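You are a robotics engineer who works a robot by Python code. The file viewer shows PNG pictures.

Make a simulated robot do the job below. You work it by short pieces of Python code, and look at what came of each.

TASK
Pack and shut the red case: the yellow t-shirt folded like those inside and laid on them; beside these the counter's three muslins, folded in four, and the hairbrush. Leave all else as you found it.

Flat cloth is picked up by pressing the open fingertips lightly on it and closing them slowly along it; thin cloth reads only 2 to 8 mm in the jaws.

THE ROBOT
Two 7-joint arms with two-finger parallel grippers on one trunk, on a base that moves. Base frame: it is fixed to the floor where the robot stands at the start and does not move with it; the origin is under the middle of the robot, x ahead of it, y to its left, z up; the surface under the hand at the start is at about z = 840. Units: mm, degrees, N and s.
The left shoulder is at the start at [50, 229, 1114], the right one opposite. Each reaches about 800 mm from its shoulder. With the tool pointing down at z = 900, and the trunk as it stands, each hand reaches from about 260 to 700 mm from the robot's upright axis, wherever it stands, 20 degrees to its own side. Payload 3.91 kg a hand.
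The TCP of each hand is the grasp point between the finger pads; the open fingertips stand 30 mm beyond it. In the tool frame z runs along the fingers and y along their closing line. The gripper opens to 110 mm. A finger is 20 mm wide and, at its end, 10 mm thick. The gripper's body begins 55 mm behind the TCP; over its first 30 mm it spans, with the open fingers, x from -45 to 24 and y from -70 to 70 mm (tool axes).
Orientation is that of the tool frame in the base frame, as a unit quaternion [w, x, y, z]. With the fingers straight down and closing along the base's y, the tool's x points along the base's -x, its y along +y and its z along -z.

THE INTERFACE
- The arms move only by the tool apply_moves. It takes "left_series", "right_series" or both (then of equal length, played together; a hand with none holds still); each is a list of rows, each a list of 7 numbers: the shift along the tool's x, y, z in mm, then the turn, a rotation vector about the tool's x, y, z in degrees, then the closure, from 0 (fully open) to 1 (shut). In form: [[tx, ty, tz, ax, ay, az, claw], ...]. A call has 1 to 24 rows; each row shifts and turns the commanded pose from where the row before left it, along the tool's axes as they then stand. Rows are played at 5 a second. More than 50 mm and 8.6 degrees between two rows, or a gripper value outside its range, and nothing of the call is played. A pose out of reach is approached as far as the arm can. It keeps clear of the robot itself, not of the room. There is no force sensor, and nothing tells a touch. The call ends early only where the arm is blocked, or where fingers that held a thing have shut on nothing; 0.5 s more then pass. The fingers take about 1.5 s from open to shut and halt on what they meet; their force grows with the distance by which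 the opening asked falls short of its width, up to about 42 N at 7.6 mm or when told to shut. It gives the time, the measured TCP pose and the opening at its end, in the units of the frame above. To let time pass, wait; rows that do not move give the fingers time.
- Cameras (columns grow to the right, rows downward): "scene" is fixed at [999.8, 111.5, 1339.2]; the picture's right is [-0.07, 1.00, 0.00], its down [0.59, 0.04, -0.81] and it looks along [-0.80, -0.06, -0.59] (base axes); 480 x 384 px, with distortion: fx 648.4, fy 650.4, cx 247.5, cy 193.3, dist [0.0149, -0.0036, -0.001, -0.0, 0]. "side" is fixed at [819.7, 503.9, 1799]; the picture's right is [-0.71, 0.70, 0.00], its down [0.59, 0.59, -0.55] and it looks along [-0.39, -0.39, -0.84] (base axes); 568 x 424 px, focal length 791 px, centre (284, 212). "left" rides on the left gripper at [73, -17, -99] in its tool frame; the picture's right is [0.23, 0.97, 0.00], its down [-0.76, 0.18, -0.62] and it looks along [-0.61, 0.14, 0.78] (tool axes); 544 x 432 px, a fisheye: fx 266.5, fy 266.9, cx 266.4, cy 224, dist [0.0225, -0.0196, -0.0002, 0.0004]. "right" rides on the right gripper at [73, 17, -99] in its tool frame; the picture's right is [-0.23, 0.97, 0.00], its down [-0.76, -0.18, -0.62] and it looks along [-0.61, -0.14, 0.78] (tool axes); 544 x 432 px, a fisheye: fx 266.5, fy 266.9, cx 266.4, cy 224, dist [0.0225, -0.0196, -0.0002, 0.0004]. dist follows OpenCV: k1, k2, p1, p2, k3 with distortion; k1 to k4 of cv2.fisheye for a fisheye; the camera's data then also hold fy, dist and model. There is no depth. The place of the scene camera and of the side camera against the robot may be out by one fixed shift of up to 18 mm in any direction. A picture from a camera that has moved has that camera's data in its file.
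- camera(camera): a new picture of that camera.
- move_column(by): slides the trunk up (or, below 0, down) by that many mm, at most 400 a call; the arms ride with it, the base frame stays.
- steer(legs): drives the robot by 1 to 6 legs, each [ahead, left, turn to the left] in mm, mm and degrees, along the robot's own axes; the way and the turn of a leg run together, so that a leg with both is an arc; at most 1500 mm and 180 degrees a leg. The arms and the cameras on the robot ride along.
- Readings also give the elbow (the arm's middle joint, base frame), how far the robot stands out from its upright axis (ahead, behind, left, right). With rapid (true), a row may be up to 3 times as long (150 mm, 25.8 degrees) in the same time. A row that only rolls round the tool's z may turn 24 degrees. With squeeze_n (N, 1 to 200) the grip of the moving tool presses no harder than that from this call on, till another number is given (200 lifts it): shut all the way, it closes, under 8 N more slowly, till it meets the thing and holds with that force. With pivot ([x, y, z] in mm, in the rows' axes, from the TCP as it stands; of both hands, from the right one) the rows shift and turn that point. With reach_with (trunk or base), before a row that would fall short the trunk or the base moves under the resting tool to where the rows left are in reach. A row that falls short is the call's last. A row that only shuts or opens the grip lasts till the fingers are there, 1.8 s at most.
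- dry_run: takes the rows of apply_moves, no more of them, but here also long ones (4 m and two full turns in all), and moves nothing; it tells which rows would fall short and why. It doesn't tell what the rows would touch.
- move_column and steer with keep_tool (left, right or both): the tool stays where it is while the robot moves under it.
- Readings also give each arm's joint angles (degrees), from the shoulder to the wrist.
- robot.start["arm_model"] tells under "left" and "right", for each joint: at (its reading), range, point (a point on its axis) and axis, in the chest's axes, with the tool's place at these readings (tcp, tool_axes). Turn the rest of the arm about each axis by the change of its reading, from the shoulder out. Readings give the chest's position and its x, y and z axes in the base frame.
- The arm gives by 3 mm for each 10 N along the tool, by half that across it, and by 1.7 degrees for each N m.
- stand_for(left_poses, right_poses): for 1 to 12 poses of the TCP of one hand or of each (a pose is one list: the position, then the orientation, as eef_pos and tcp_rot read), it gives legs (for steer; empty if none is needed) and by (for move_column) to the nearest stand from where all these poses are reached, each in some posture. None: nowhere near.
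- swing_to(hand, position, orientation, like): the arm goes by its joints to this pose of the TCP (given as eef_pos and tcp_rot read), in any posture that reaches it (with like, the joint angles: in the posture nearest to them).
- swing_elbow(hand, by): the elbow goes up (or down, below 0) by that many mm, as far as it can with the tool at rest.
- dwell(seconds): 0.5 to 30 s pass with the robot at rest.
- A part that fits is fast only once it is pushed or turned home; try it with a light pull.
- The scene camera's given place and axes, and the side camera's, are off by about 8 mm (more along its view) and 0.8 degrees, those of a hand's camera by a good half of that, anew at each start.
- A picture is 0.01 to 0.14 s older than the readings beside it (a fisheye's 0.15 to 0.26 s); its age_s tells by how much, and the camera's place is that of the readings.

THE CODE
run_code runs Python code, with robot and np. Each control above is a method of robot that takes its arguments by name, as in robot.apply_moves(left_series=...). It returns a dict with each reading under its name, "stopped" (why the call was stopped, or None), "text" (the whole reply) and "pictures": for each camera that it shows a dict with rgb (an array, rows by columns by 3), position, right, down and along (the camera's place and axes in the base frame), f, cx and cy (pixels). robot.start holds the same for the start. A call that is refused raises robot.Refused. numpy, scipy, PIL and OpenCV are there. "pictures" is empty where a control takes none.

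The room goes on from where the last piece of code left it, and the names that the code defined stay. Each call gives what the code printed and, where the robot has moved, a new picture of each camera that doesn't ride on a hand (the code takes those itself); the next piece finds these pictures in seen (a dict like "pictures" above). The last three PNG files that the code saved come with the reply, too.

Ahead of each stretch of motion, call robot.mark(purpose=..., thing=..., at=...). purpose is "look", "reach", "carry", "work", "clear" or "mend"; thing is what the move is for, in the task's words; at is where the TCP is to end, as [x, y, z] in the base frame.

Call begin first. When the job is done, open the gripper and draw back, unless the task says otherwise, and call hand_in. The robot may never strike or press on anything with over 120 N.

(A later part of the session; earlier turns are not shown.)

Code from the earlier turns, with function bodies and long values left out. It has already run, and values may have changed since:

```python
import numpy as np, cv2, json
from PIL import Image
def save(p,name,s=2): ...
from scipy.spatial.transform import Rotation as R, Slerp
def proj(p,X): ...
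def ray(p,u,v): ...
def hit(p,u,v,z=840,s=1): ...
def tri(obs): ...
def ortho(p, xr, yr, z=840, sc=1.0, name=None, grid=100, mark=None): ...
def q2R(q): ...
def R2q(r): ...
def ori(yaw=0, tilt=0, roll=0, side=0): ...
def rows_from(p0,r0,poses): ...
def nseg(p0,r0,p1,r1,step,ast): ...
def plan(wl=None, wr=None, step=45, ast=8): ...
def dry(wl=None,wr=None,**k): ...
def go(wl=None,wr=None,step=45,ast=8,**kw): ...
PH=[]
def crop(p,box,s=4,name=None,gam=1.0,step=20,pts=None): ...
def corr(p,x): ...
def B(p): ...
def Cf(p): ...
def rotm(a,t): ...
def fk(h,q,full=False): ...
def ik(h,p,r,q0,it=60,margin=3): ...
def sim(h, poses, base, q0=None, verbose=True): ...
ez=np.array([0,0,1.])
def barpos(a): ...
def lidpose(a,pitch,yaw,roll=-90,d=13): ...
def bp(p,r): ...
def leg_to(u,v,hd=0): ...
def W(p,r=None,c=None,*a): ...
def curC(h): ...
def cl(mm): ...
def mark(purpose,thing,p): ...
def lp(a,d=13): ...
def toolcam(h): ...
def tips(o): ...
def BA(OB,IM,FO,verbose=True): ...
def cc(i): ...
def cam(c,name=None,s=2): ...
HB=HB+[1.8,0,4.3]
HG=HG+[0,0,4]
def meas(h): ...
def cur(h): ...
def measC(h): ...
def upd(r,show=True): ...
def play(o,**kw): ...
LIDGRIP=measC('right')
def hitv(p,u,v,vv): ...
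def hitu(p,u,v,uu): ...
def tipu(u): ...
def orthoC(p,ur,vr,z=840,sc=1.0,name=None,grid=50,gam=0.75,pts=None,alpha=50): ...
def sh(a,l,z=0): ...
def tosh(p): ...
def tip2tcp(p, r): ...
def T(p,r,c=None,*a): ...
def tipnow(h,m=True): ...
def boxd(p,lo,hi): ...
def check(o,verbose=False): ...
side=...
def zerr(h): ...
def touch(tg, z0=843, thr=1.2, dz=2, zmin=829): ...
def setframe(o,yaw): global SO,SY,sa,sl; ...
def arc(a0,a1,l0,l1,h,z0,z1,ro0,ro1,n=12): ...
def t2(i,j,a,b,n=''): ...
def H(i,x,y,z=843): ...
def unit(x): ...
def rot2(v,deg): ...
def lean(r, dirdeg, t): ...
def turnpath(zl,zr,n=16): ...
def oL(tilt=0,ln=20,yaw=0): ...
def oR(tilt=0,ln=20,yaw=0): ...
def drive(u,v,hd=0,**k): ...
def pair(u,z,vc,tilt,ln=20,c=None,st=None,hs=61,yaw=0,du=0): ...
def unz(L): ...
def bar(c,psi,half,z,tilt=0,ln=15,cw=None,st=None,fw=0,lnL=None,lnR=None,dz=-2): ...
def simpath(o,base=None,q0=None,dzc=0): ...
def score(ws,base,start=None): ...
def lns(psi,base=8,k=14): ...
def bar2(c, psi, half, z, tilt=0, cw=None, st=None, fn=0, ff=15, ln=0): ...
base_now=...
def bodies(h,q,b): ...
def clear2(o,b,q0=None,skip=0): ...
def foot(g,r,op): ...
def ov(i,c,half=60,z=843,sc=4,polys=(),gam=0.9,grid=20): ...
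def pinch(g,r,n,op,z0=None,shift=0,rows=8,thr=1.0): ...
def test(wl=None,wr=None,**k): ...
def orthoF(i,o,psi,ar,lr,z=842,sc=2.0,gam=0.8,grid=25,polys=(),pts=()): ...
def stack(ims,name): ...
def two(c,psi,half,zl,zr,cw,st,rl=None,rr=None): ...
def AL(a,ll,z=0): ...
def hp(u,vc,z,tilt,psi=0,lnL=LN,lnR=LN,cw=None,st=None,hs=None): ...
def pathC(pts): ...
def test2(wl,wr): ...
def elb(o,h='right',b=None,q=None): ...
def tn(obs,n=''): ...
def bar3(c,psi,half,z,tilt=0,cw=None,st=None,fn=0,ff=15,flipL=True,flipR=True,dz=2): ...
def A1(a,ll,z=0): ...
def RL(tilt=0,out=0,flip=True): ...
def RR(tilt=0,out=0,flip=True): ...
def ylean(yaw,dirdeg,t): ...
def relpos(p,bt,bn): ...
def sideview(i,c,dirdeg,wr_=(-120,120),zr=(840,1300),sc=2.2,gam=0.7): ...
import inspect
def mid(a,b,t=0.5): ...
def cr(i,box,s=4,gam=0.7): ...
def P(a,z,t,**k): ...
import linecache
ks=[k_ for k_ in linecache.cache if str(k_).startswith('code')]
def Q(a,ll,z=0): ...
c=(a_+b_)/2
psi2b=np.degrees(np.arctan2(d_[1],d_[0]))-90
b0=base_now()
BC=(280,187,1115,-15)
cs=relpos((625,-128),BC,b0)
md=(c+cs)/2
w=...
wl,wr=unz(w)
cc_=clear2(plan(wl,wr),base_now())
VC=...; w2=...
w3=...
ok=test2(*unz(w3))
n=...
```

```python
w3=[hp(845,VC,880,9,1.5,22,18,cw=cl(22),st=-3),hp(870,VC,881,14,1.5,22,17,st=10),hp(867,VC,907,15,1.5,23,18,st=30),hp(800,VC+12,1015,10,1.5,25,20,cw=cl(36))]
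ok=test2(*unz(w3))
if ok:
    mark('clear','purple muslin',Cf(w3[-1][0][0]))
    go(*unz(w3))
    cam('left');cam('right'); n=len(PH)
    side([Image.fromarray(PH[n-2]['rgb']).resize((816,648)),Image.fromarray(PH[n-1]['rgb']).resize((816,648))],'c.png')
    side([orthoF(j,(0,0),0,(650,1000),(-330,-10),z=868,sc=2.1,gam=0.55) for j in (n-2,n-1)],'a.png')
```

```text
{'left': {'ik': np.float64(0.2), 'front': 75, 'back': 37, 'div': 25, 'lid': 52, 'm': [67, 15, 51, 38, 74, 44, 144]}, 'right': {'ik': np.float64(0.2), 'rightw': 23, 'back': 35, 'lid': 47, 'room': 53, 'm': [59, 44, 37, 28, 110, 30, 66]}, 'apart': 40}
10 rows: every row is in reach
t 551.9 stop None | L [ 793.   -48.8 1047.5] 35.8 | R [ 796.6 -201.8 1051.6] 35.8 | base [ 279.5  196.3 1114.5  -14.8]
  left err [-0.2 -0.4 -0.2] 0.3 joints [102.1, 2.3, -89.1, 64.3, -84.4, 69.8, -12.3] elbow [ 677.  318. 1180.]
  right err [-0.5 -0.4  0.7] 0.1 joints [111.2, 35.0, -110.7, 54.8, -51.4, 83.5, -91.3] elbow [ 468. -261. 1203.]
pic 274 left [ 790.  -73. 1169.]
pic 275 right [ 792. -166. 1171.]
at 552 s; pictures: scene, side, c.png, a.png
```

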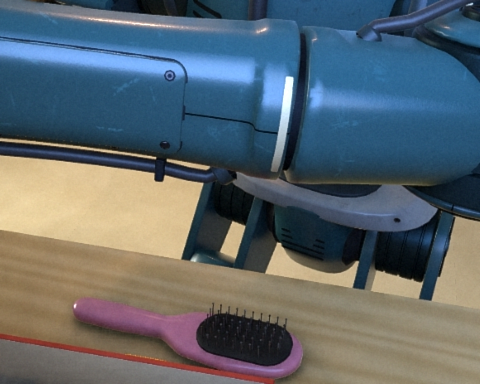

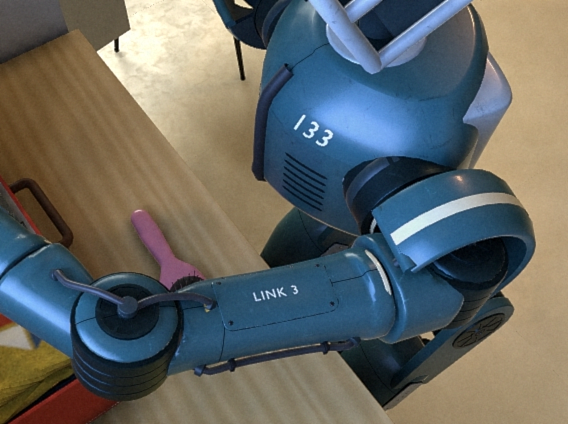

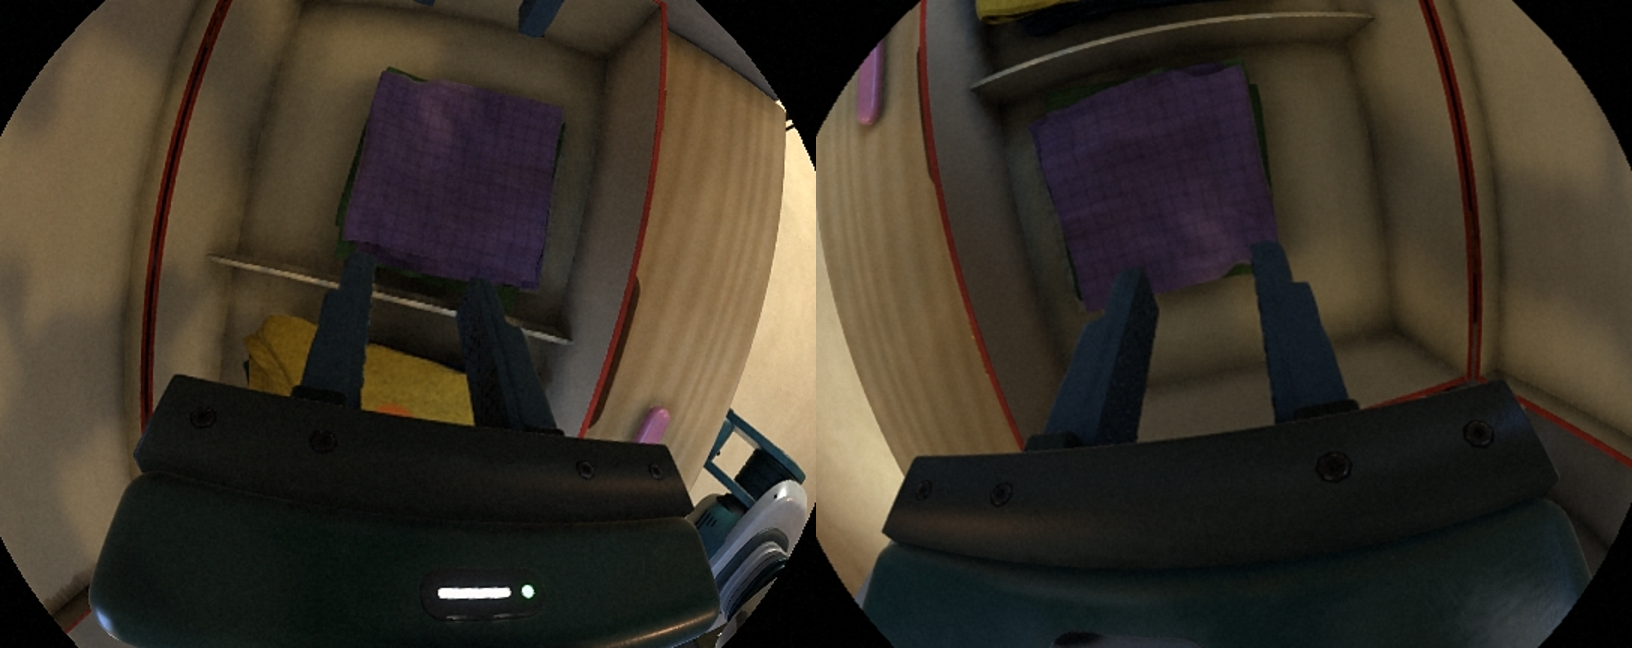

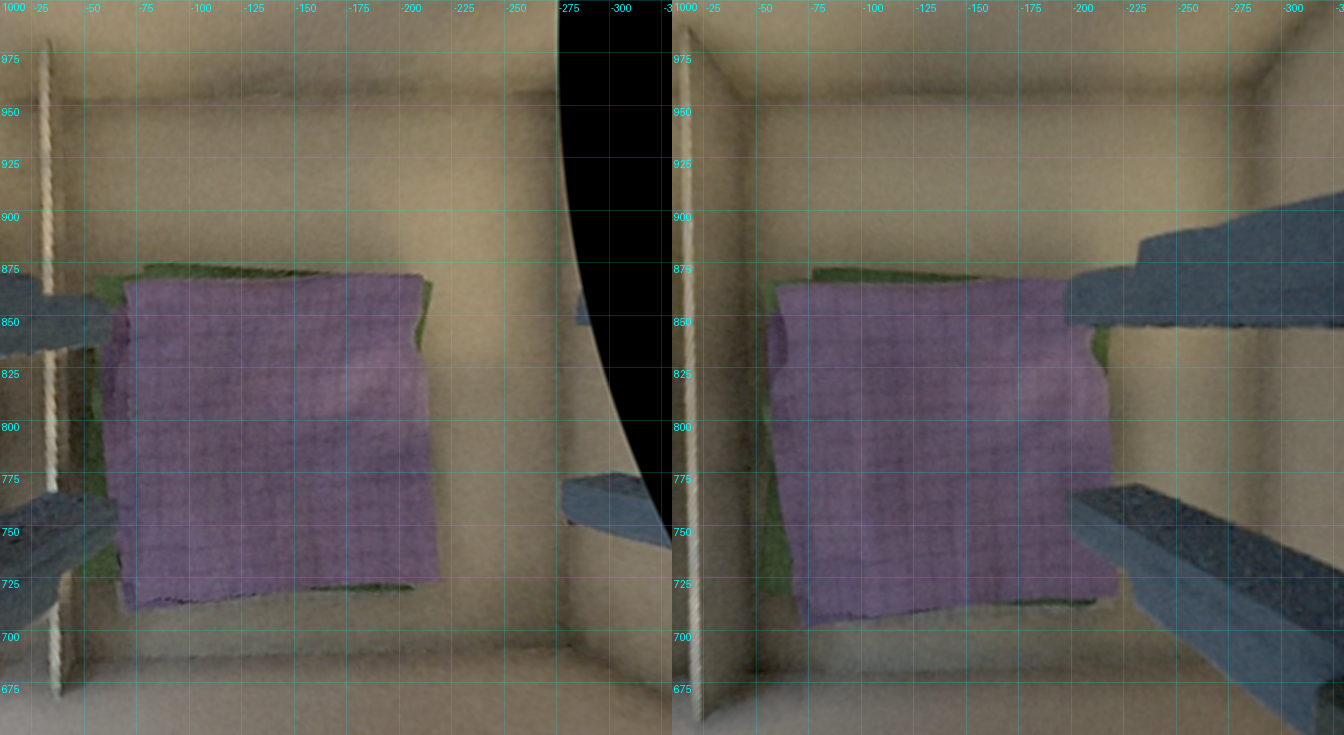

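```python
cam('scene');cam('side'); n=len(PH); iS,iD=n-2,n-1
cr(iS,(50,280,330,384),5,0.8).save('a.png')
side([ov(iS,(560,110),140,sc=3,gam=0.8,z=855),ov(0 if False else iD,(560,110),140,sc=3,gam=0.8,z=855)],'b.png')
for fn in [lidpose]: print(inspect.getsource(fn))
print(HB,HG,LIDGRIP)
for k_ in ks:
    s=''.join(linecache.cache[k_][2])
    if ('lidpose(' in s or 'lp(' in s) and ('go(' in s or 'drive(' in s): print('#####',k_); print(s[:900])
```

```text
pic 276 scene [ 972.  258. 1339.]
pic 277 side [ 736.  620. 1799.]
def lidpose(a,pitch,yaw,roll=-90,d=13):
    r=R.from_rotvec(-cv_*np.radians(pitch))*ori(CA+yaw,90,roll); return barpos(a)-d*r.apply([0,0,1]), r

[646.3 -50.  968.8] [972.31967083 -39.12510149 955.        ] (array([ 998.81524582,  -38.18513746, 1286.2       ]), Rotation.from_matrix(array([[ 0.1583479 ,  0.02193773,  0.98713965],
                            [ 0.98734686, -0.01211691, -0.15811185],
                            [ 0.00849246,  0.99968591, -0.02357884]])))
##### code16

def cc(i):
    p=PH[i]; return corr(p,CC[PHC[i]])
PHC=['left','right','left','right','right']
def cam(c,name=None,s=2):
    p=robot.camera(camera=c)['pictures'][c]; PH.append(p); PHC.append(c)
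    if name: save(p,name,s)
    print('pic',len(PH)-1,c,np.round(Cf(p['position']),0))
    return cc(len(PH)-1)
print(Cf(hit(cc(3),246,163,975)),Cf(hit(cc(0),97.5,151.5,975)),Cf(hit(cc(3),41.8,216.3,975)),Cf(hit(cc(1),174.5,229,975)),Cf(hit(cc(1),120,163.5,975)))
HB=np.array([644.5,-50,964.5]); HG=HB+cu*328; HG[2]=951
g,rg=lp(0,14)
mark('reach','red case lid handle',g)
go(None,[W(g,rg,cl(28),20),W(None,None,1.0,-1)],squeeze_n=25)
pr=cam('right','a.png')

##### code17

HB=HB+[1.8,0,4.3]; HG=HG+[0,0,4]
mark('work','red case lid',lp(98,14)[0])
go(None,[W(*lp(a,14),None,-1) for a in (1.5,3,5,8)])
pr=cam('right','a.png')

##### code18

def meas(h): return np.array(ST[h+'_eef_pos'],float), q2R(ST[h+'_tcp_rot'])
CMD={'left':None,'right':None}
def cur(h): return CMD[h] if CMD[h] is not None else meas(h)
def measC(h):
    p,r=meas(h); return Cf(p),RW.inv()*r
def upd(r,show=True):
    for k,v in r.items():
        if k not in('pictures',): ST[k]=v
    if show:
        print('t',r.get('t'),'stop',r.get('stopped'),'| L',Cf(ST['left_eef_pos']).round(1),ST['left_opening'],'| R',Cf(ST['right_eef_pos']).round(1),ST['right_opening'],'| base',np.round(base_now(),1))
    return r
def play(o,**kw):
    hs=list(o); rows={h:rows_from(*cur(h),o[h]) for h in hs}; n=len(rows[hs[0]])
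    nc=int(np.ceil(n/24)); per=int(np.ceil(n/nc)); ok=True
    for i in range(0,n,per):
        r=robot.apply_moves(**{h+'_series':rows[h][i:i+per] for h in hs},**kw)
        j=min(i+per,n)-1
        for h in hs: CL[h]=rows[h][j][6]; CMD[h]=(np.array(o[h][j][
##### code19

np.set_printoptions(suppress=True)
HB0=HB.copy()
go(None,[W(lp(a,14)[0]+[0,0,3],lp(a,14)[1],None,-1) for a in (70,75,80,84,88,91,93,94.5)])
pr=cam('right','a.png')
at 552 s; pictures: a.png, b.png
```

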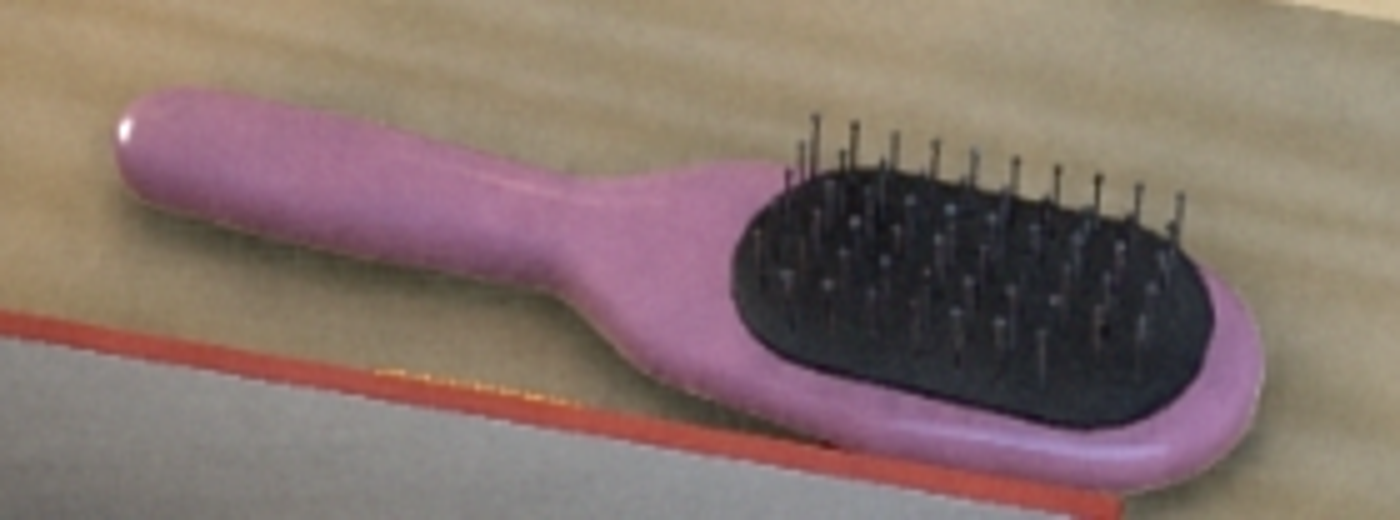

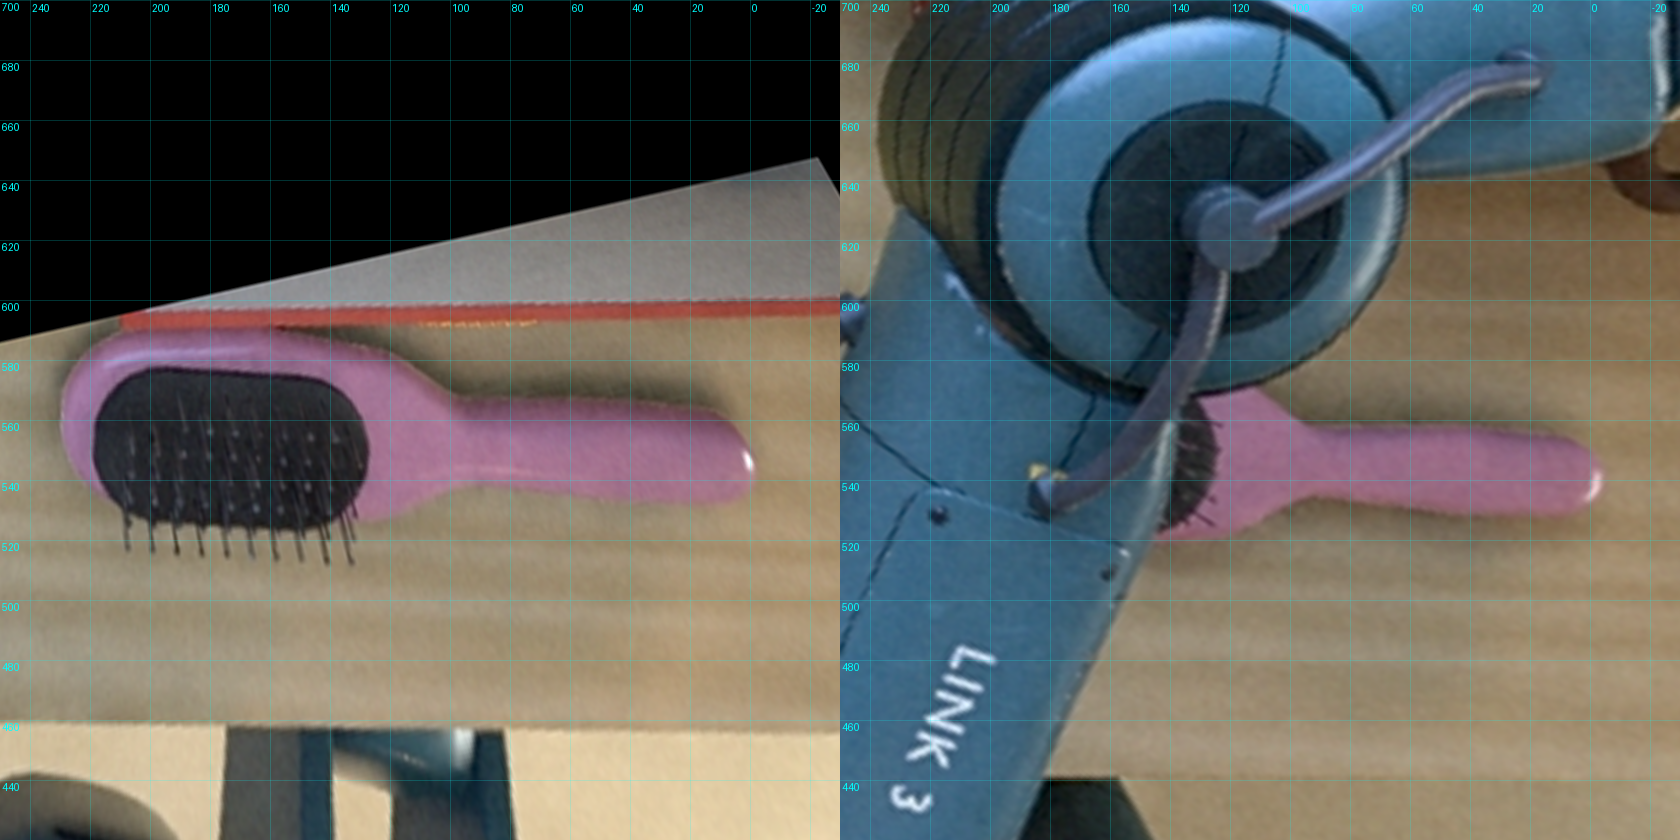

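```python
gB=np.array([545.5,72,0.]); rB=oR(0,0,-2.7)
def pathR(pts):
    o={'right':[]}
    for a,b in zip(pts[:-1],pts[1:]):
        rv=(a[1].inv()*b[1]).as_rotvec()
        for j in range(0,7): o['right'].append((a[0]+(b[0]-a[0])*j/6,a[1]*R.from_rotvec(rv*j/6),1))
    return o
now=W(*curC('right'),1)
for b in [base_now(),(280,196,1115,0),(265,215,1115,0),(280,230,1115,5),(280,170,1115,0)]:
    for tp in (14,20):
        pts=[now,T([640,0,1010],oR(0,0),1),T(gB+900*ez,rB,1),T(gB+845*ez,rB,1)]
        pts2=pts+[T([570,50,1000],rB,1),T([760,-130,1030],oR(8,0),1),T([900,-205,1000],oR(tp,0,1.5),1),T([908,-207,856],oR(tp,0,1.5),1)]
        print(np.round(b),tp,clear2(pathR(pts),b,skip=7)['right'],'|',clear2(pathR(pts2),b,skip=28)['right'])
```

```text
[ 279.  196. 1114.  -15.] 14 {'ik': np.float64(0.2), 'front': 43, 'div': 59, 'm': [39, 35, 19, 14, 82, 38, 134]} | {'ik': np.float64(0.3), 'front': 78, 'rightw': 47, 'back': 1, 'lid': 15, 'room': 78, 'm': [35, 29, 28, 9, 99, 32, 69]}
[ 279.  196. 1114.  -15.] 20 {'ik': np.float64(0.2), 'front': 43, 'div': 59, 'm': [39, 35, 19, 14, 82, 38, 134]} | {'ik': np.float64(0.1), 'rightw': 46, 'back': 12, 'lid': 26, 'room': 78, 'm': [35, 41, 28, 21, 97, 35, 80]}
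[ 280  196 1115    0] 14 {'ik': np.float64(1.2), 'front': 43, 'div': 59, 'room': 66, 'm': [36, 54, 19, 3, 70, 31, 145]} | {'ik': np.float64(0.0), 'rightw': 47, 'back': 1, 'lid': 15, 'room': 38, 'm': [34, 66, 26, 9, 89, 28, 89]}
[ 280  196 1115    0] 20 {'ik': np.float64(1.2), 'front': 43, 'div': 59, 'room': 66, 'm': [36, 54, 19, 3, 70, 31, 145]} | {'ik': np.float64(0.0), 'rightw': 46, 'back': 12, 'lid': 26, 'room': 38, 'm': [34, 67, 25, 9, 86, 28, 94]}
[ 265  215 1115    0] 14 {'ik': np.float64(0.2), 'front': 43, 'div': 59, 'room': 78, 'm': [36, 59, 18, 3, 71, 30, 141]} | {'ik': np.float64(0.1), 'rightw': 47, 'back': 1, 'lid': 15, 'room': 57, 'm': [33, 63, 25, 11, 90, 28, 83]}
[ 265  215 1115    0] 20 {'ik': np.float64(0.2), 'front': 43, 'div': 59, 'room': 78, 'm': [36, 59, 18, 3, 71, 30, 141]} | {'ik': np.float64(0.0), 'rightw': 46, 'back': 12, 'lid': 26, 'room': 57, 'm': [33, 68, 25, 11, 88, 28, 88]}
[ 280  230 1115    5] 14 {'ik': np.float64(25.3), 'front': 22, 'div': 39, 'room': 69, 'm': [34, 71, 27, 3, 56, 3, 144]} | {'ik': np.float64(0.1), 'front': 55, 'rightw': 47, 'back': 1, 'lid': 15, 'room': 56, 'm': [83, 76, 85, 4, 56, 3, 86]}
[ 280  230 1115    5] 20 {'ik': np.float64(25.3), 'front': 22, 'div': 39, 'room': 69, 'm': [34, 71, 27, 3, 56, 3, 144]} | {'ik': np.float64(0.1), 'front': 52, 'rightw': 46, 'back': 12, 'lid': 26, 'room': 56, 'm': [86, 76, 85, 4, 57, 3, 89]}
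[ 280  170 1115    0] 14 {'ik': np.float64(0.2), 'front': 43, 'div': 59, 'room': 60, 'm': [36, 46, 19, 5, 73, 33, 148]} | {'ik': np.float64(0.0), 'rightw': 47, 'back': 1, 'lid': 15, 'room': 25, 'm': [33, 61, 25, 11, 90, 30, 93]}
[ 280  170 1115    0] 20 {'ik': np.float64(0.2), 'front': 43, 'div': 59, 'room': 60, 'm': [36, 46, 19, 5, 73, 33, 148]} | {'ik': np.float64(0.0), 'rightw': 46, 'back': 12, 'lid': 26, 'room': 25, 'm': [33, 61, 24, 11, 85, 30, 98]}
at 552 s; pictures: none, as the robot has not moved
```

```python
wl=[T([740,170,1030],oL(5,18,-5),cl(40)),T([660,380,1010],oL(0,12,-12),cl(44)),T([650,410,1005],oL(0,10,-15),cl(44))]
wr=[T([690,-80,1020],oR(5,12,0),cl(42)),T([570,50,985],oR(0,3,-2),cl(50)),T(gB+900*ez,rB,cl(52),35)]
ok=test2(wl,wr); cc_=clear2(plan(wl,wr),base_now())
if ok and cc_['apart']>=12:
    mark('reach','hairbrush',gB+876*ez)
    go(wl,wr)
    cam('right'); n=len(PH)
    side([ov(n-1,(548,110),135,sc=2.7,polys=foot(gB,rB,52),gam=0.8,z=852),Image.fromarray(PH[n-1]['rgb']).resize((870,691))],'a.png')
```

```text
{'left': {'ik': np.float64(0.2), 'm': [62, 32, 58, 14, 80, 15, 130]}, 'right': {'ik': np.float64(0.0), 'front': 52, 'room': 47, 'm': [37, 39, 25, 14, 93, 33, 86]}, 'apart': 68}
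14 rows: every row is in reach
t 555.3 stop None | L [ 650.6  414.7 1035.2] 44.7 | R [545.6  71.3 930. ] 51.7 | base [ 279.5  196.3 1113.7  -14.8]
  left err [-0.7 -0.3 -1.1] 0.3 joints [105.4, 84.9, -81.9, 129.0, -66.6, 99.9, -41.4] elbow [ 508.  688. 1129.]
  right err [ 0.1 -0.7  0. ] 0.1 joints [126.5, 16.6, -121.2, 128.8, -70.4, 55.4, -6.0] elbow [ 490. -174. 1285.]
pic 278 right [ 566.  144. 1029.]
at 555 s; pictures: scene, side, a.png
```

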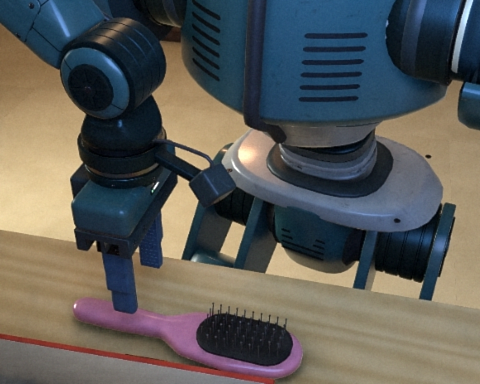

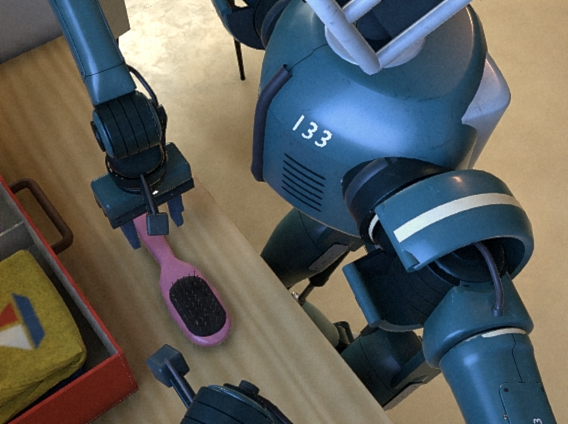

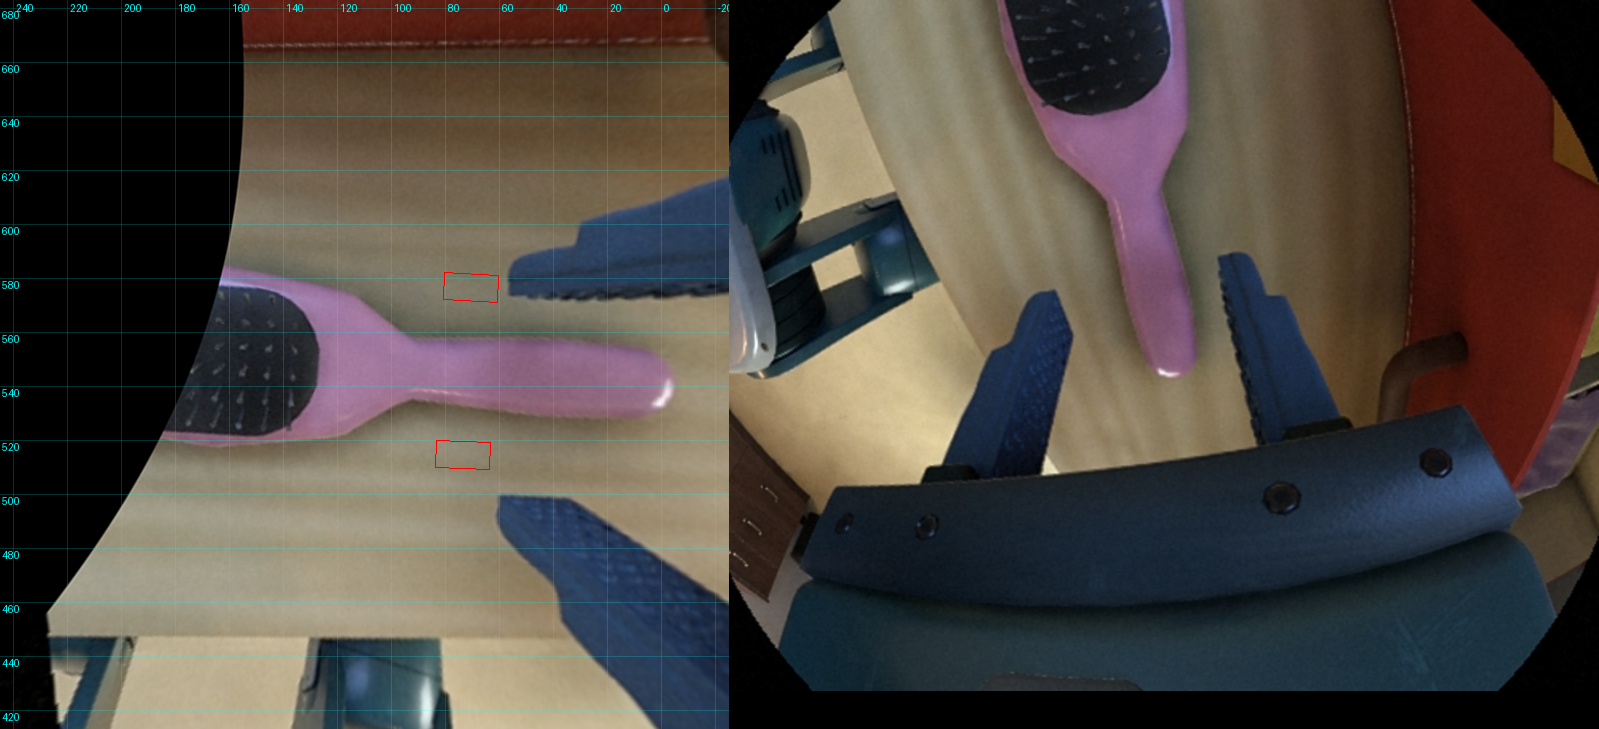

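```python
rB=oR(0,0,-3.2); gB=np.array([545.7,72,0.])
go(None,[T(gB+846*ez,rB,cl(44),20),W(None,None,1.0,-1)],squeeze_n=35)
mark('carry','hairbrush',[897,-205,884])
go(None,[T(gB+880*ez,rB,1.0,18)])
cam('right'); n=len(PH)
Image.fromarray(PH[n-1]['rgb']).resize((870,691)).save('a.png')
```

```text
t 557.6 stop None | L [ 650.9  414.5 1035.5] 44.7 | R [545.9  71.6 876.2] 25.4 | base [ 279.5  196.3 1114.5  -14.8]
  right err [ 0.2 -0.4  0.2] 0.2 joints [121.1, 11.6, -128.0, 128.0, -80.4, 48.4, 0.6] elbow [ 515. -155. 1263.]
t 558.4 stop None | L [ 650.9  414.6 1035.5] 44.7 | R [546.3  71.5 910.7] 25.4 | base [ 279.5  196.3 1114.5  -14.8]
  right err [ 0.6 -0.5  0.7] 0.0 joints [124.7, 14.8, -123.8, 128.7, -74.1, 52.6, -3.4] elbow [ 499. -167. 1278.]
pic 279 right [ 567.  144. 1010.]
at 558 s; pictures: scene, side, a.png
```

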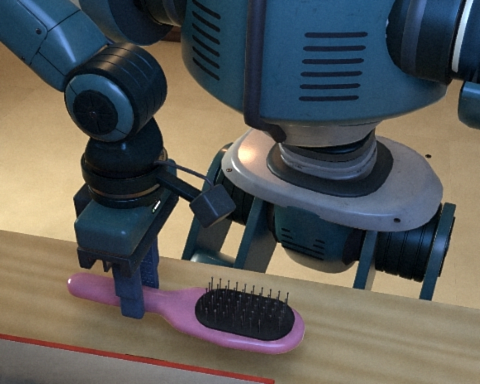

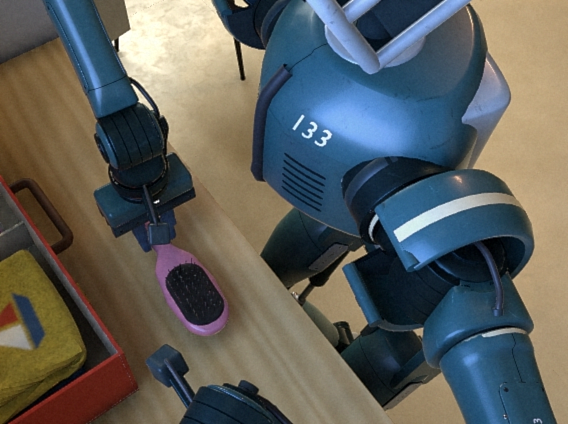

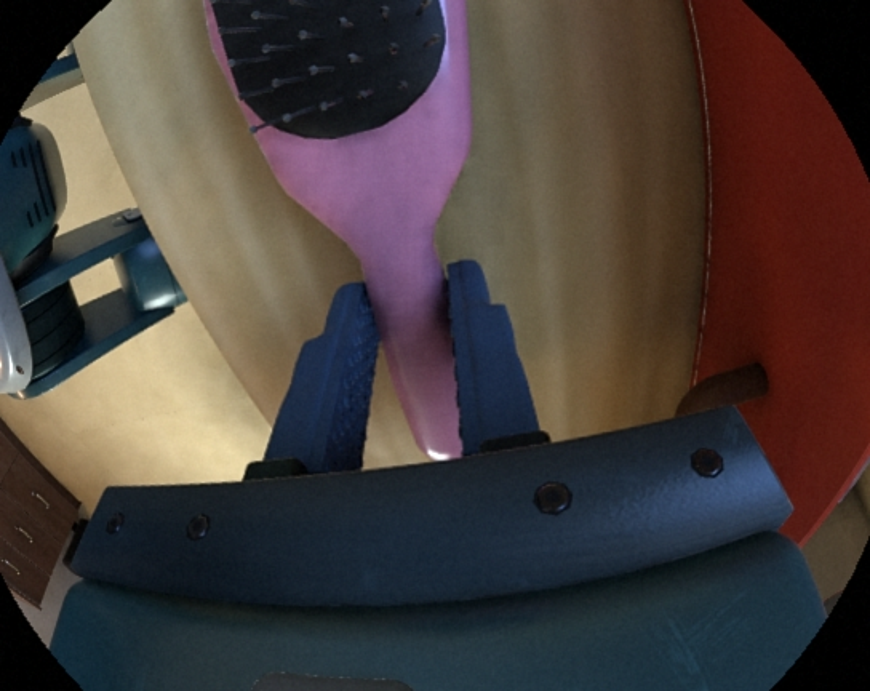

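```python
rP=oR(17,0,-5); pP=np.array([906,-205,0.])
wr=[T([560,55,1000],oR(0,0,-3),1.0,35),T([720,-110,1015],oR(7,0,-4),1.0,40),T([880,-203,985],oR(16,0,-5),1.0,35),T(pP+np.array([-6,0,918]),rP,1.0,22)]
print(clear2(plan(None,wr+[T(pP+858*ez,rP,1.0)]),base_now()))
if test(None,wr):
    go(None,wr)
    cam('right'); n=len(PH)
    side([orthoF(n-1,(0,0),0,(800,1010),(-330,-10),z=850,sc=2.6,gam=0.55),Image.fromarray(PH[n-1]['rgb']).resize((816,648))],'a.png')
    orthoF(n-1,(0,0),0,(800,1010),(-330,-10),z=928,sc=2.6,gam=0.55).save('b.png')
```

```text
{'right': {'ik': np.float64(0.1), 'front': 55, 'rightw': 49, 'back': 9, 'lid': 22, 'room': 71, 'm': [34, 38, 25, 15, 95, 38, 86]}}
right ik 0.1 case 26 (row 19) lid 16 wall/counter 142 q [ 100.   18. -118.   38.  -66.   66.  -83.]
hands apart 206 (row 2)
20 rows: every row is in reach
t 562.9 stop None | L [ 650.9  414.6 1035.5] 44.7 | R [ 891.3 -205.4  950.6] 25.4 | base [ 279.5  196.3 1114.2  -14.8]
  right err [-0.  -1.2  1. ] 0.1 joints [99.8, 17.4, -116.7, 37.1, -67.2, 66.9, -83.2] elbow [ 537. -190. 1157.]
pic 280 right [ 885. -131. 1050.]
at 563 s; pictures: scene, side, a.png, b.png
```

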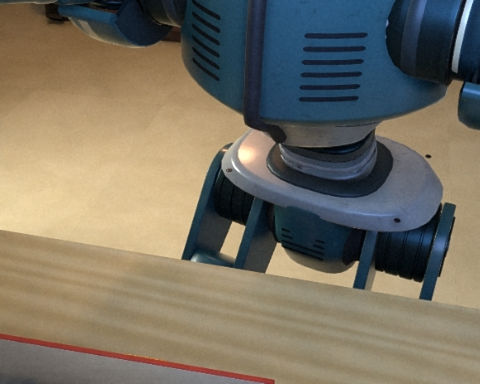

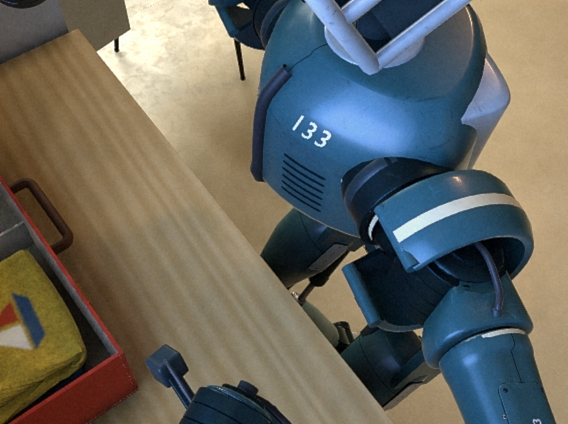

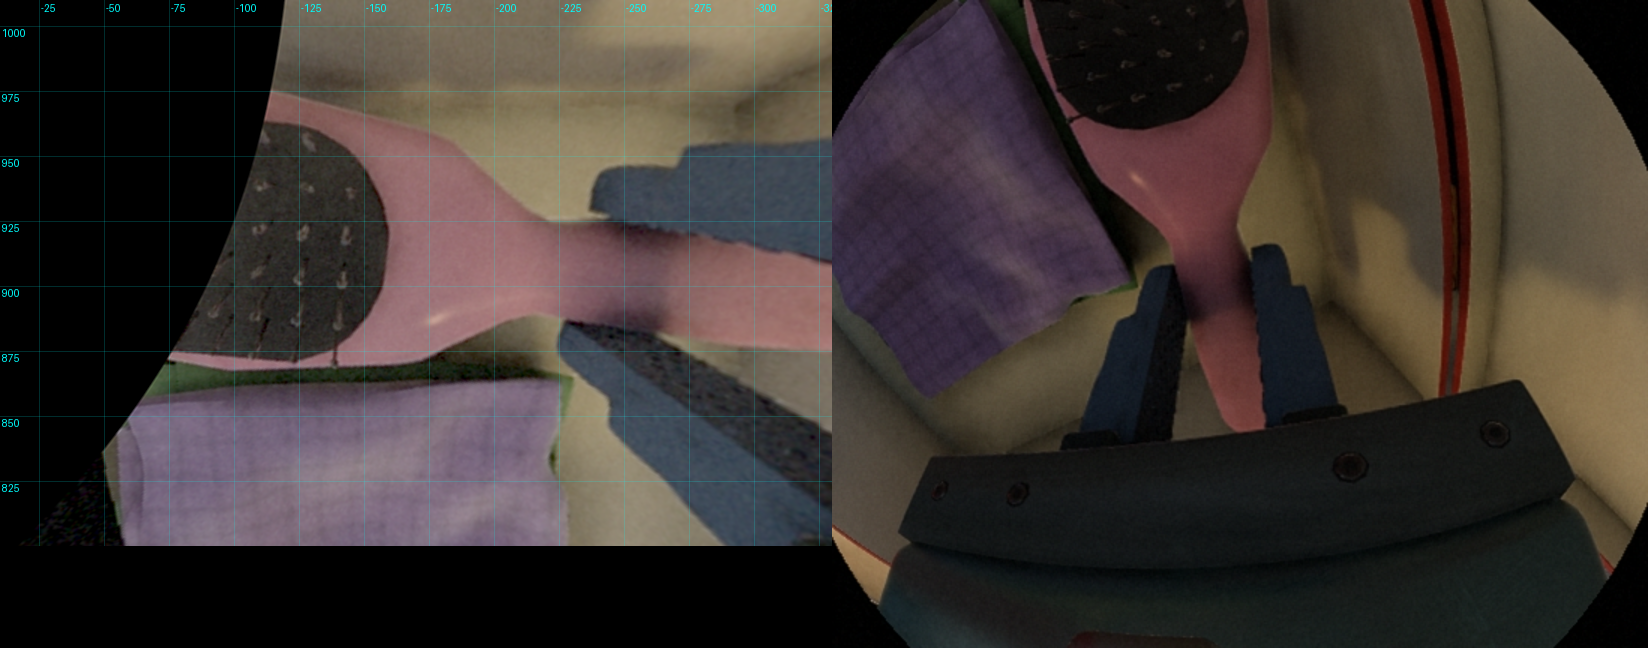

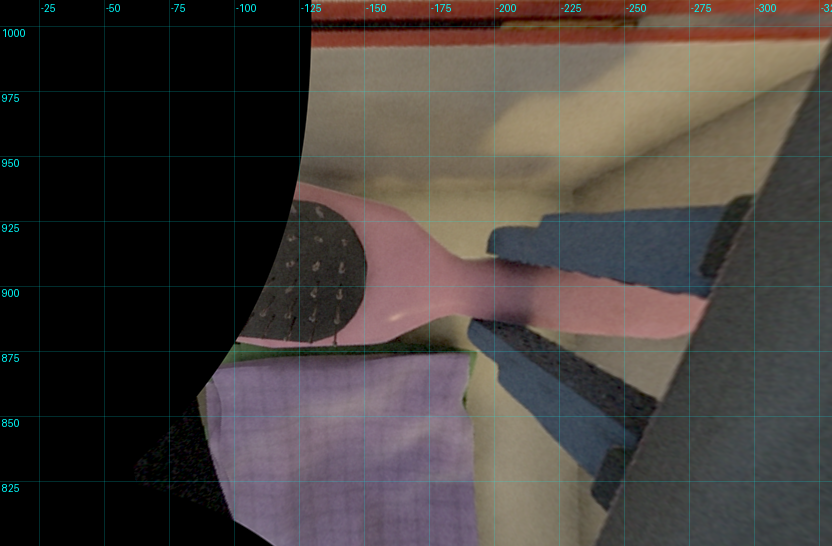

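```python
pP=np.array([908,-204.5,0.])
go(None,[T(pP+875*ez,rP,1.0,18),T(pP+858.5*ez,rP,1.0,7)])
cam('right')
mark('clear','hairbrush',[810,-150,1060])
go(None,[W(None,None,cl(38),-3),T(pP+np.array([-10,0,905]),rP,cl(38),20),T([820,-160,1020],oR(14,4,-5),cl(36),35)],squeeze_n=200)
cam('right'); n=len(PH)
side([Image.fromarray(PH[n-2]['rgb']).resize((816,648)),Image.fromarray(PH[n-1]['rgb']).resize((816,648))],'c.png')
orthoF(n-1,(0,0),0,(660,1010),(-330,10),z=858,sc=2.4,gam=0.55).save('a.png')
```

```text
t 564.4 stop None | L [ 650.9  414.5 1035.5] 44.7 | R [ 899.6 -204.8  891.3] 25.4 | base [ 279.5  196.3 1114.2  -14.8]
  right err [ 0.4 -1.   1.2] 0.1 joints [92.4, 13.9, -115.9, 29.8, -67.6, 62.9, -86.3] elbow [ 549. -174. 1118.]
pic 281 right [ 894. -131.  991.]
t 567.1 stop None | L [ 650.9  414.5 1035.5] 44.7 | R [ 812.5 -162.7 1053.9] 37.4 | base [ 279.5  196.3 1113.5  -14.8]
  right err [-0.1 -1.2  1.8] 0.2 joints [118.0, 30.2, -117.2, 67.5, -64.7, 74.1, -69.0] elbow [ 473. -240. 1236.]
pic 282 right [ 809.  -96. 1159.]
at 567 s; pictures: scene, side, c.png, a.png
```

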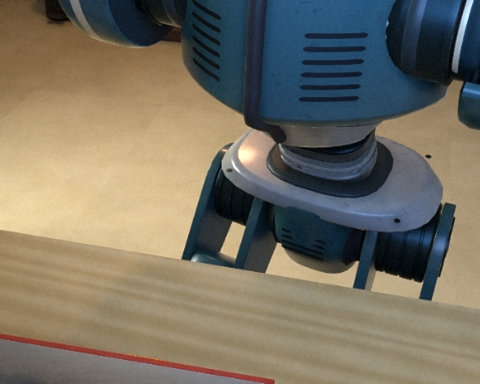

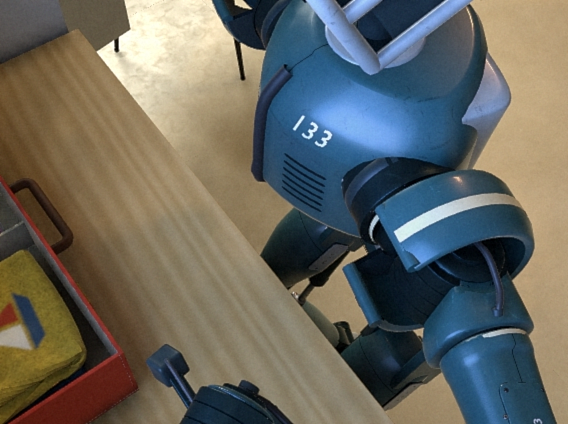

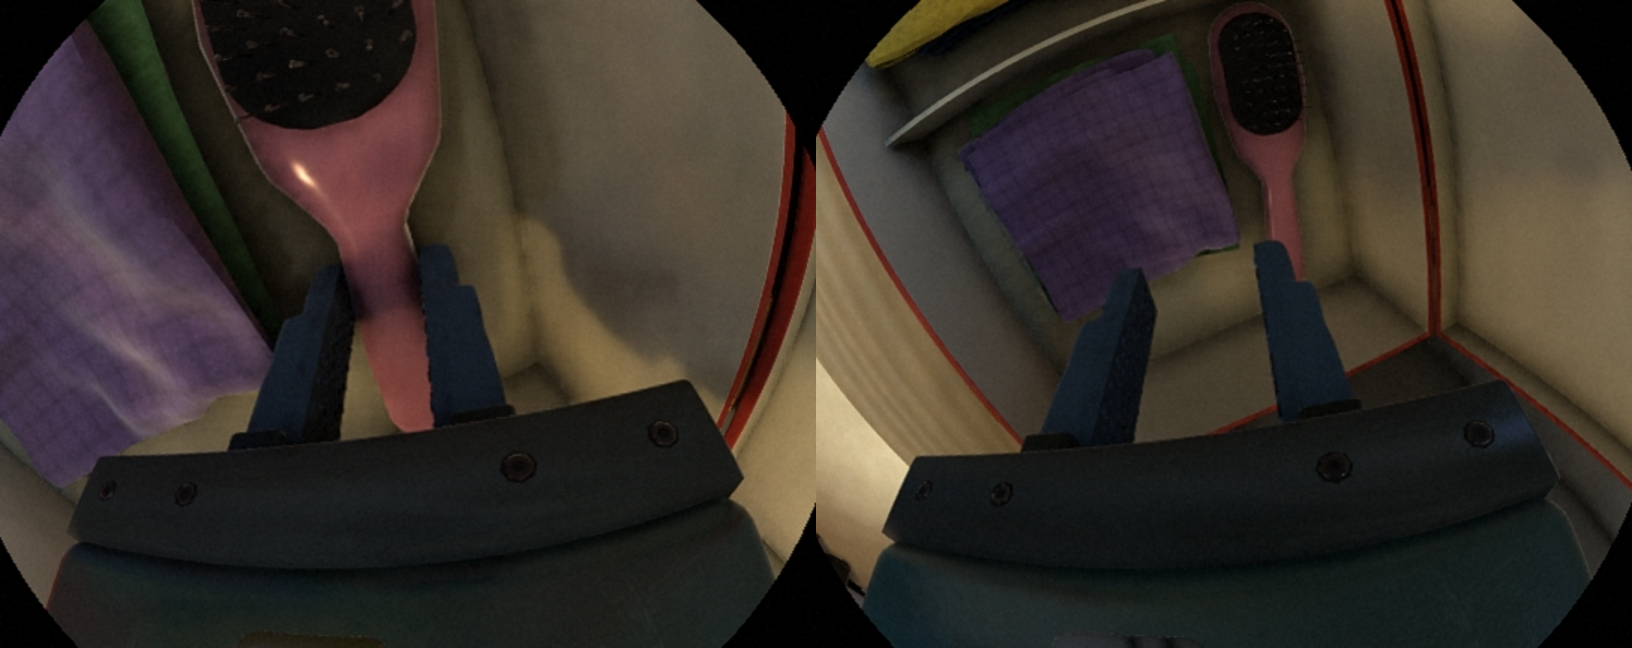

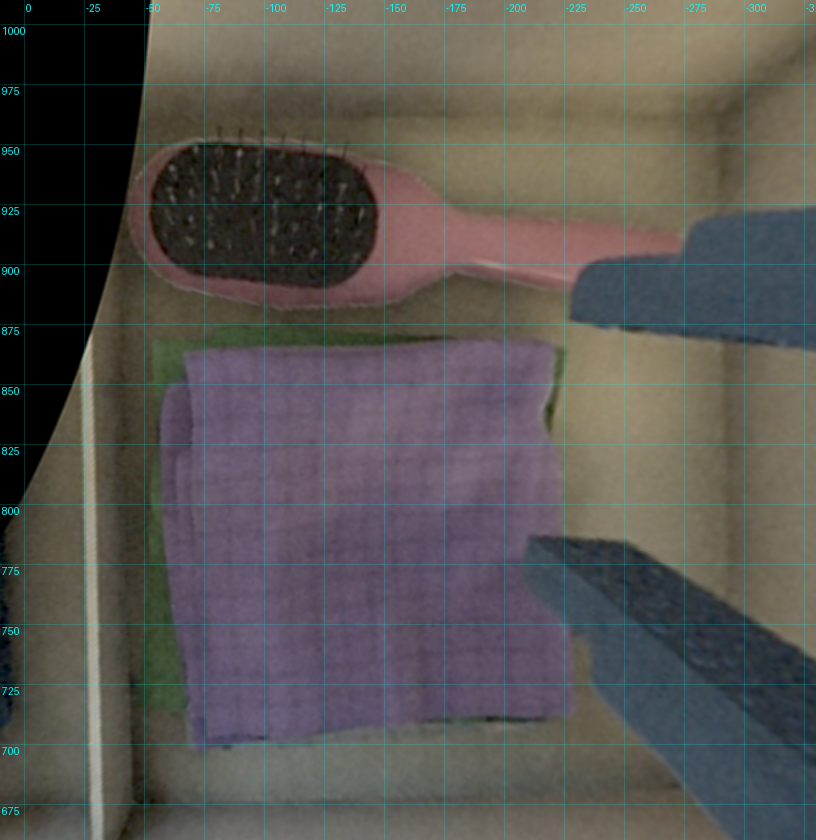

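```python
rL_=lp(95)[1]; zL=rL_.apply([0,0,1]); print(barpos(95),barpos(96.5),zL)
pre=lambda back: W(np.array([1020,-40,1284.])-zL*(30+back),rL_,cl(26))
pts=[W(*curC('right'),1),T([850,-100,1150],ori(-8,52,-90),1),pre(90),pre(0)]+[W(*lp(a,20),1) for a in (90,75,60,45,30,15,0)]
for b in [(263,432,1115,0),(270,380,1115,0),(270,330,1115,0)]:
    print(b,clear2(pathR(pts),b)['right'])
    r_=simpath(pathR(pts),b)['right']; print(r_[2][::7].round(),r_[3].round())
```

```text
[1014.47623721  -37.7863363  1278.75694711] [1022.93210135  -37.5058264  1277.54191822] [ 0.987233   -0.15816407 -0.01884473]
(263, 432, 1115, 0) {'ik': np.float64(0.3), 'lid': 28, 'm': [14, 5, 20, 14, 26, 29, 62]}
[[ 503.  -30. 1192.]
 [ 394.  -86. 1196.]
 [ 432.  -66. 1216.]
 [ 507.   -8. 1236.]
 [ 483.  -27. 1236.]
 [ 408.  -75. 1215.]
 [ 348. -103. 1154.]
 [ 304. -104. 1070.]
 [ 262.  -80.  997.]
 [ 216.  -41.  949.]] [ 143.  141. -124.  128. -108.   49. -101.]
(270, 380, 1115, 0) {'ik': np.float64(0.3), 'lid': 28, 'm': [17, 6, 19, 4, 20, 32, 77]}
[[ 475. -105. 1201.]
 [ 400. -137. 1199.]
 [ 446. -111. 1224.]
 [ 512.  -61. 1238.]
 [ 490.  -78. 1237.]
 [ 420. -124. 1218.]
 [ 361. -153. 1163.]
 [ 314. -158. 1082.]
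 [ 267. -135. 1007.]
 [ 212.  -94.  958.]] [ 137.  141. -127.  138. -119.   45.  -88.]
(270, 330, 1115, 0) {'ik': np.float64(24.6), 'front': 74, 'lid': 28, 'm': [18, 20, 21, 3, 17, 34, 87]}
[[ 467. -157. 1206.]
 [ 409. -181. 1211.]
 [ 461. -146. 1239.]
 [ 520.  -98. 1246.]
 [ 501. -115. 1246.]
 [ 434. -163. 1232.]
 [ 377. -197. 1184.]
 [ 328. -210. 1108.]
 [ 279. -195. 1029.]
 [ 197. -181. 1070.]] [ 117.  127. -125.  141. -135.   29.  -62.]
at 567 s; pictures: none, as the robot has not moved
```

```python
mark('reach','red case lid handle',Cf(pre(-8)[0]))
drive(263,432,0,keep_tool='right')
wr=[T([850,-100,1150],ori(-8,52,-90),cl(30)),pre(85)]
c_=clear2(plan(None,wr),base_now()); print(c_)
if test(None,wr) and c_['right'].get('room',99)>20:
    go(None,wr)
    cam('right'); n=len(PH)
    Image.fromarray(PH[n-1]['rgb']).resize((1088,864)).save('a.png')
```

```text
t 572.6 stop None | L [ 567.2  737.  1035.5] 44.7 | R [ 811.  -164.  1053.6] 37.4 | base [ 265.1  430.4 1113.7    0. ]
{'right': {'ik': np.float64(0.1), 'm': [31, 74, 26, 45, 27, 36, 72]}}
right ik 0.1 case 145 (row 0) lid 100 wall/counter 261 q [ 132.   63. -116.   84. -137.   31.  -30.]
hands apart 634 (row 9)
10 rows: every row is in reach
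t 575.2 stop None | L [ 567.   736.9 1035.7] 44.7 | R [ 906.   -21.9 1286.3] 25.5 | base [ 265.1  430.4 1113.4    0. ]
  right err [-0.5 -0.1  0.1] 0.2 joints [129.5, 62.3, -113.0, 82.9, -137.0, 31.8, -30.6] elbow [ 438.  -66. 1209.]
pic 283 right [ 821.   67. 1305.]
at 575 s; pictures: scene, side, a.png
```

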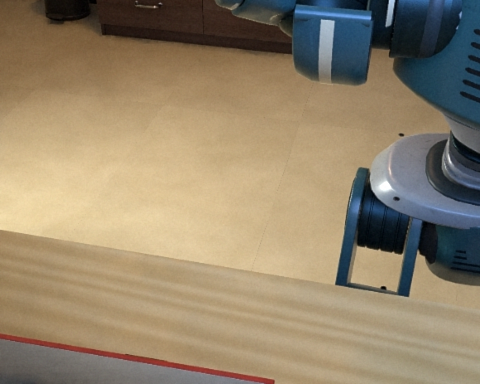

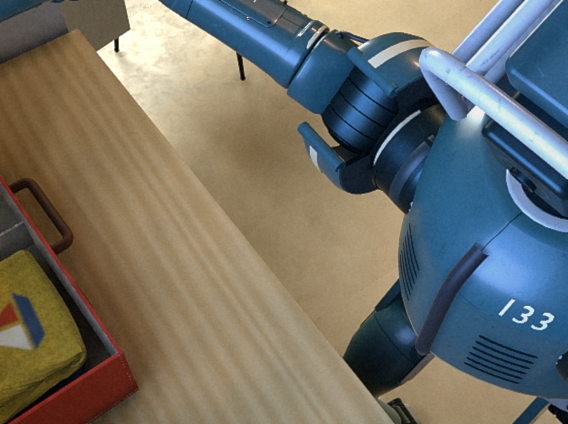

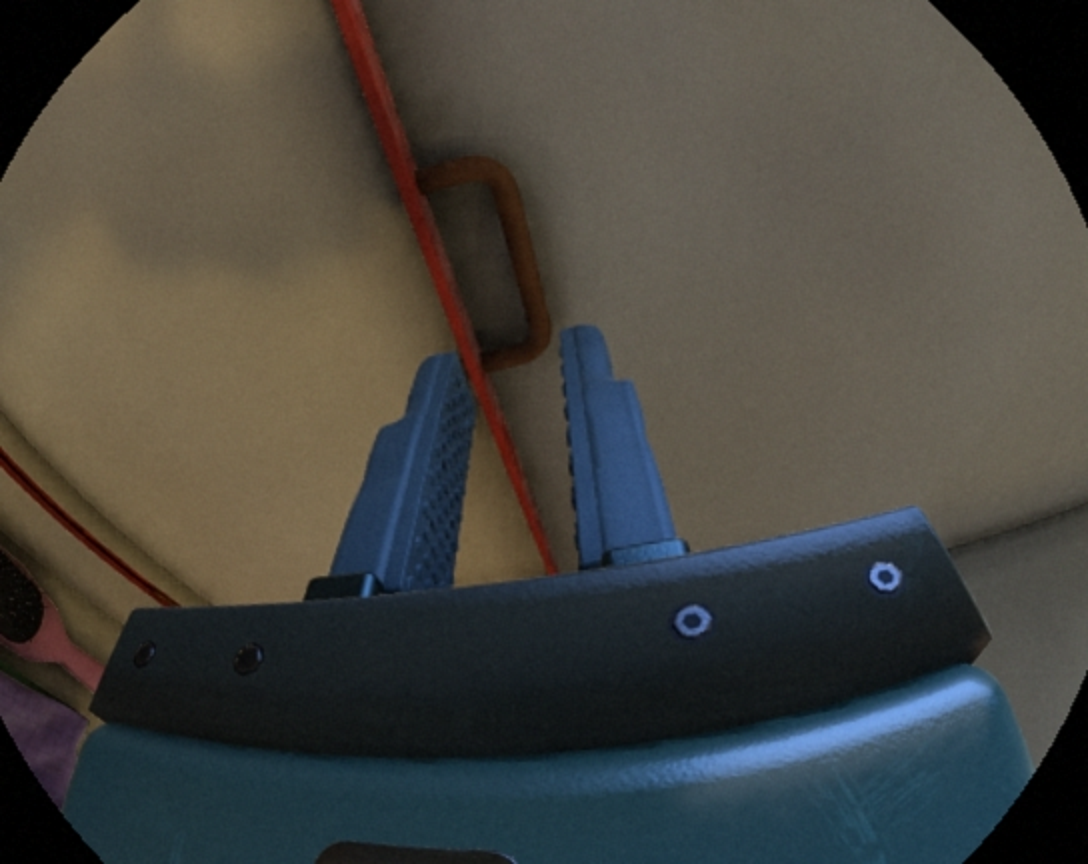

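```python
w_=pre(35); go(None,[(w_[0],w_[1],cl(21),25)])
cam('right'); n=len(PH)
side([crop(cc(283),(170,50,320,220),5,None,0.55,10),crop(cc(n-1),(150,30,320,220),5,None,0.55,10)],'a.png')
```

```text
t 576.1 stop None | L [ 567.1  737.  1035.9] 44.7 | R [ 955.8  -29.  1286.2] 20.5 | base [ 265.1  430.4 1114.2    0. ]
  right err [-0.   0.7  1. ] 0.1 joints [125.3, 53.4, -114.8, 67.8, -132.0, 24.2, -33.0] elbow [ 478.  -38. 1223.]
pic 284 right [ 870.   59. 1305.]
at 576 s; pictures: scene, side, a.png
```

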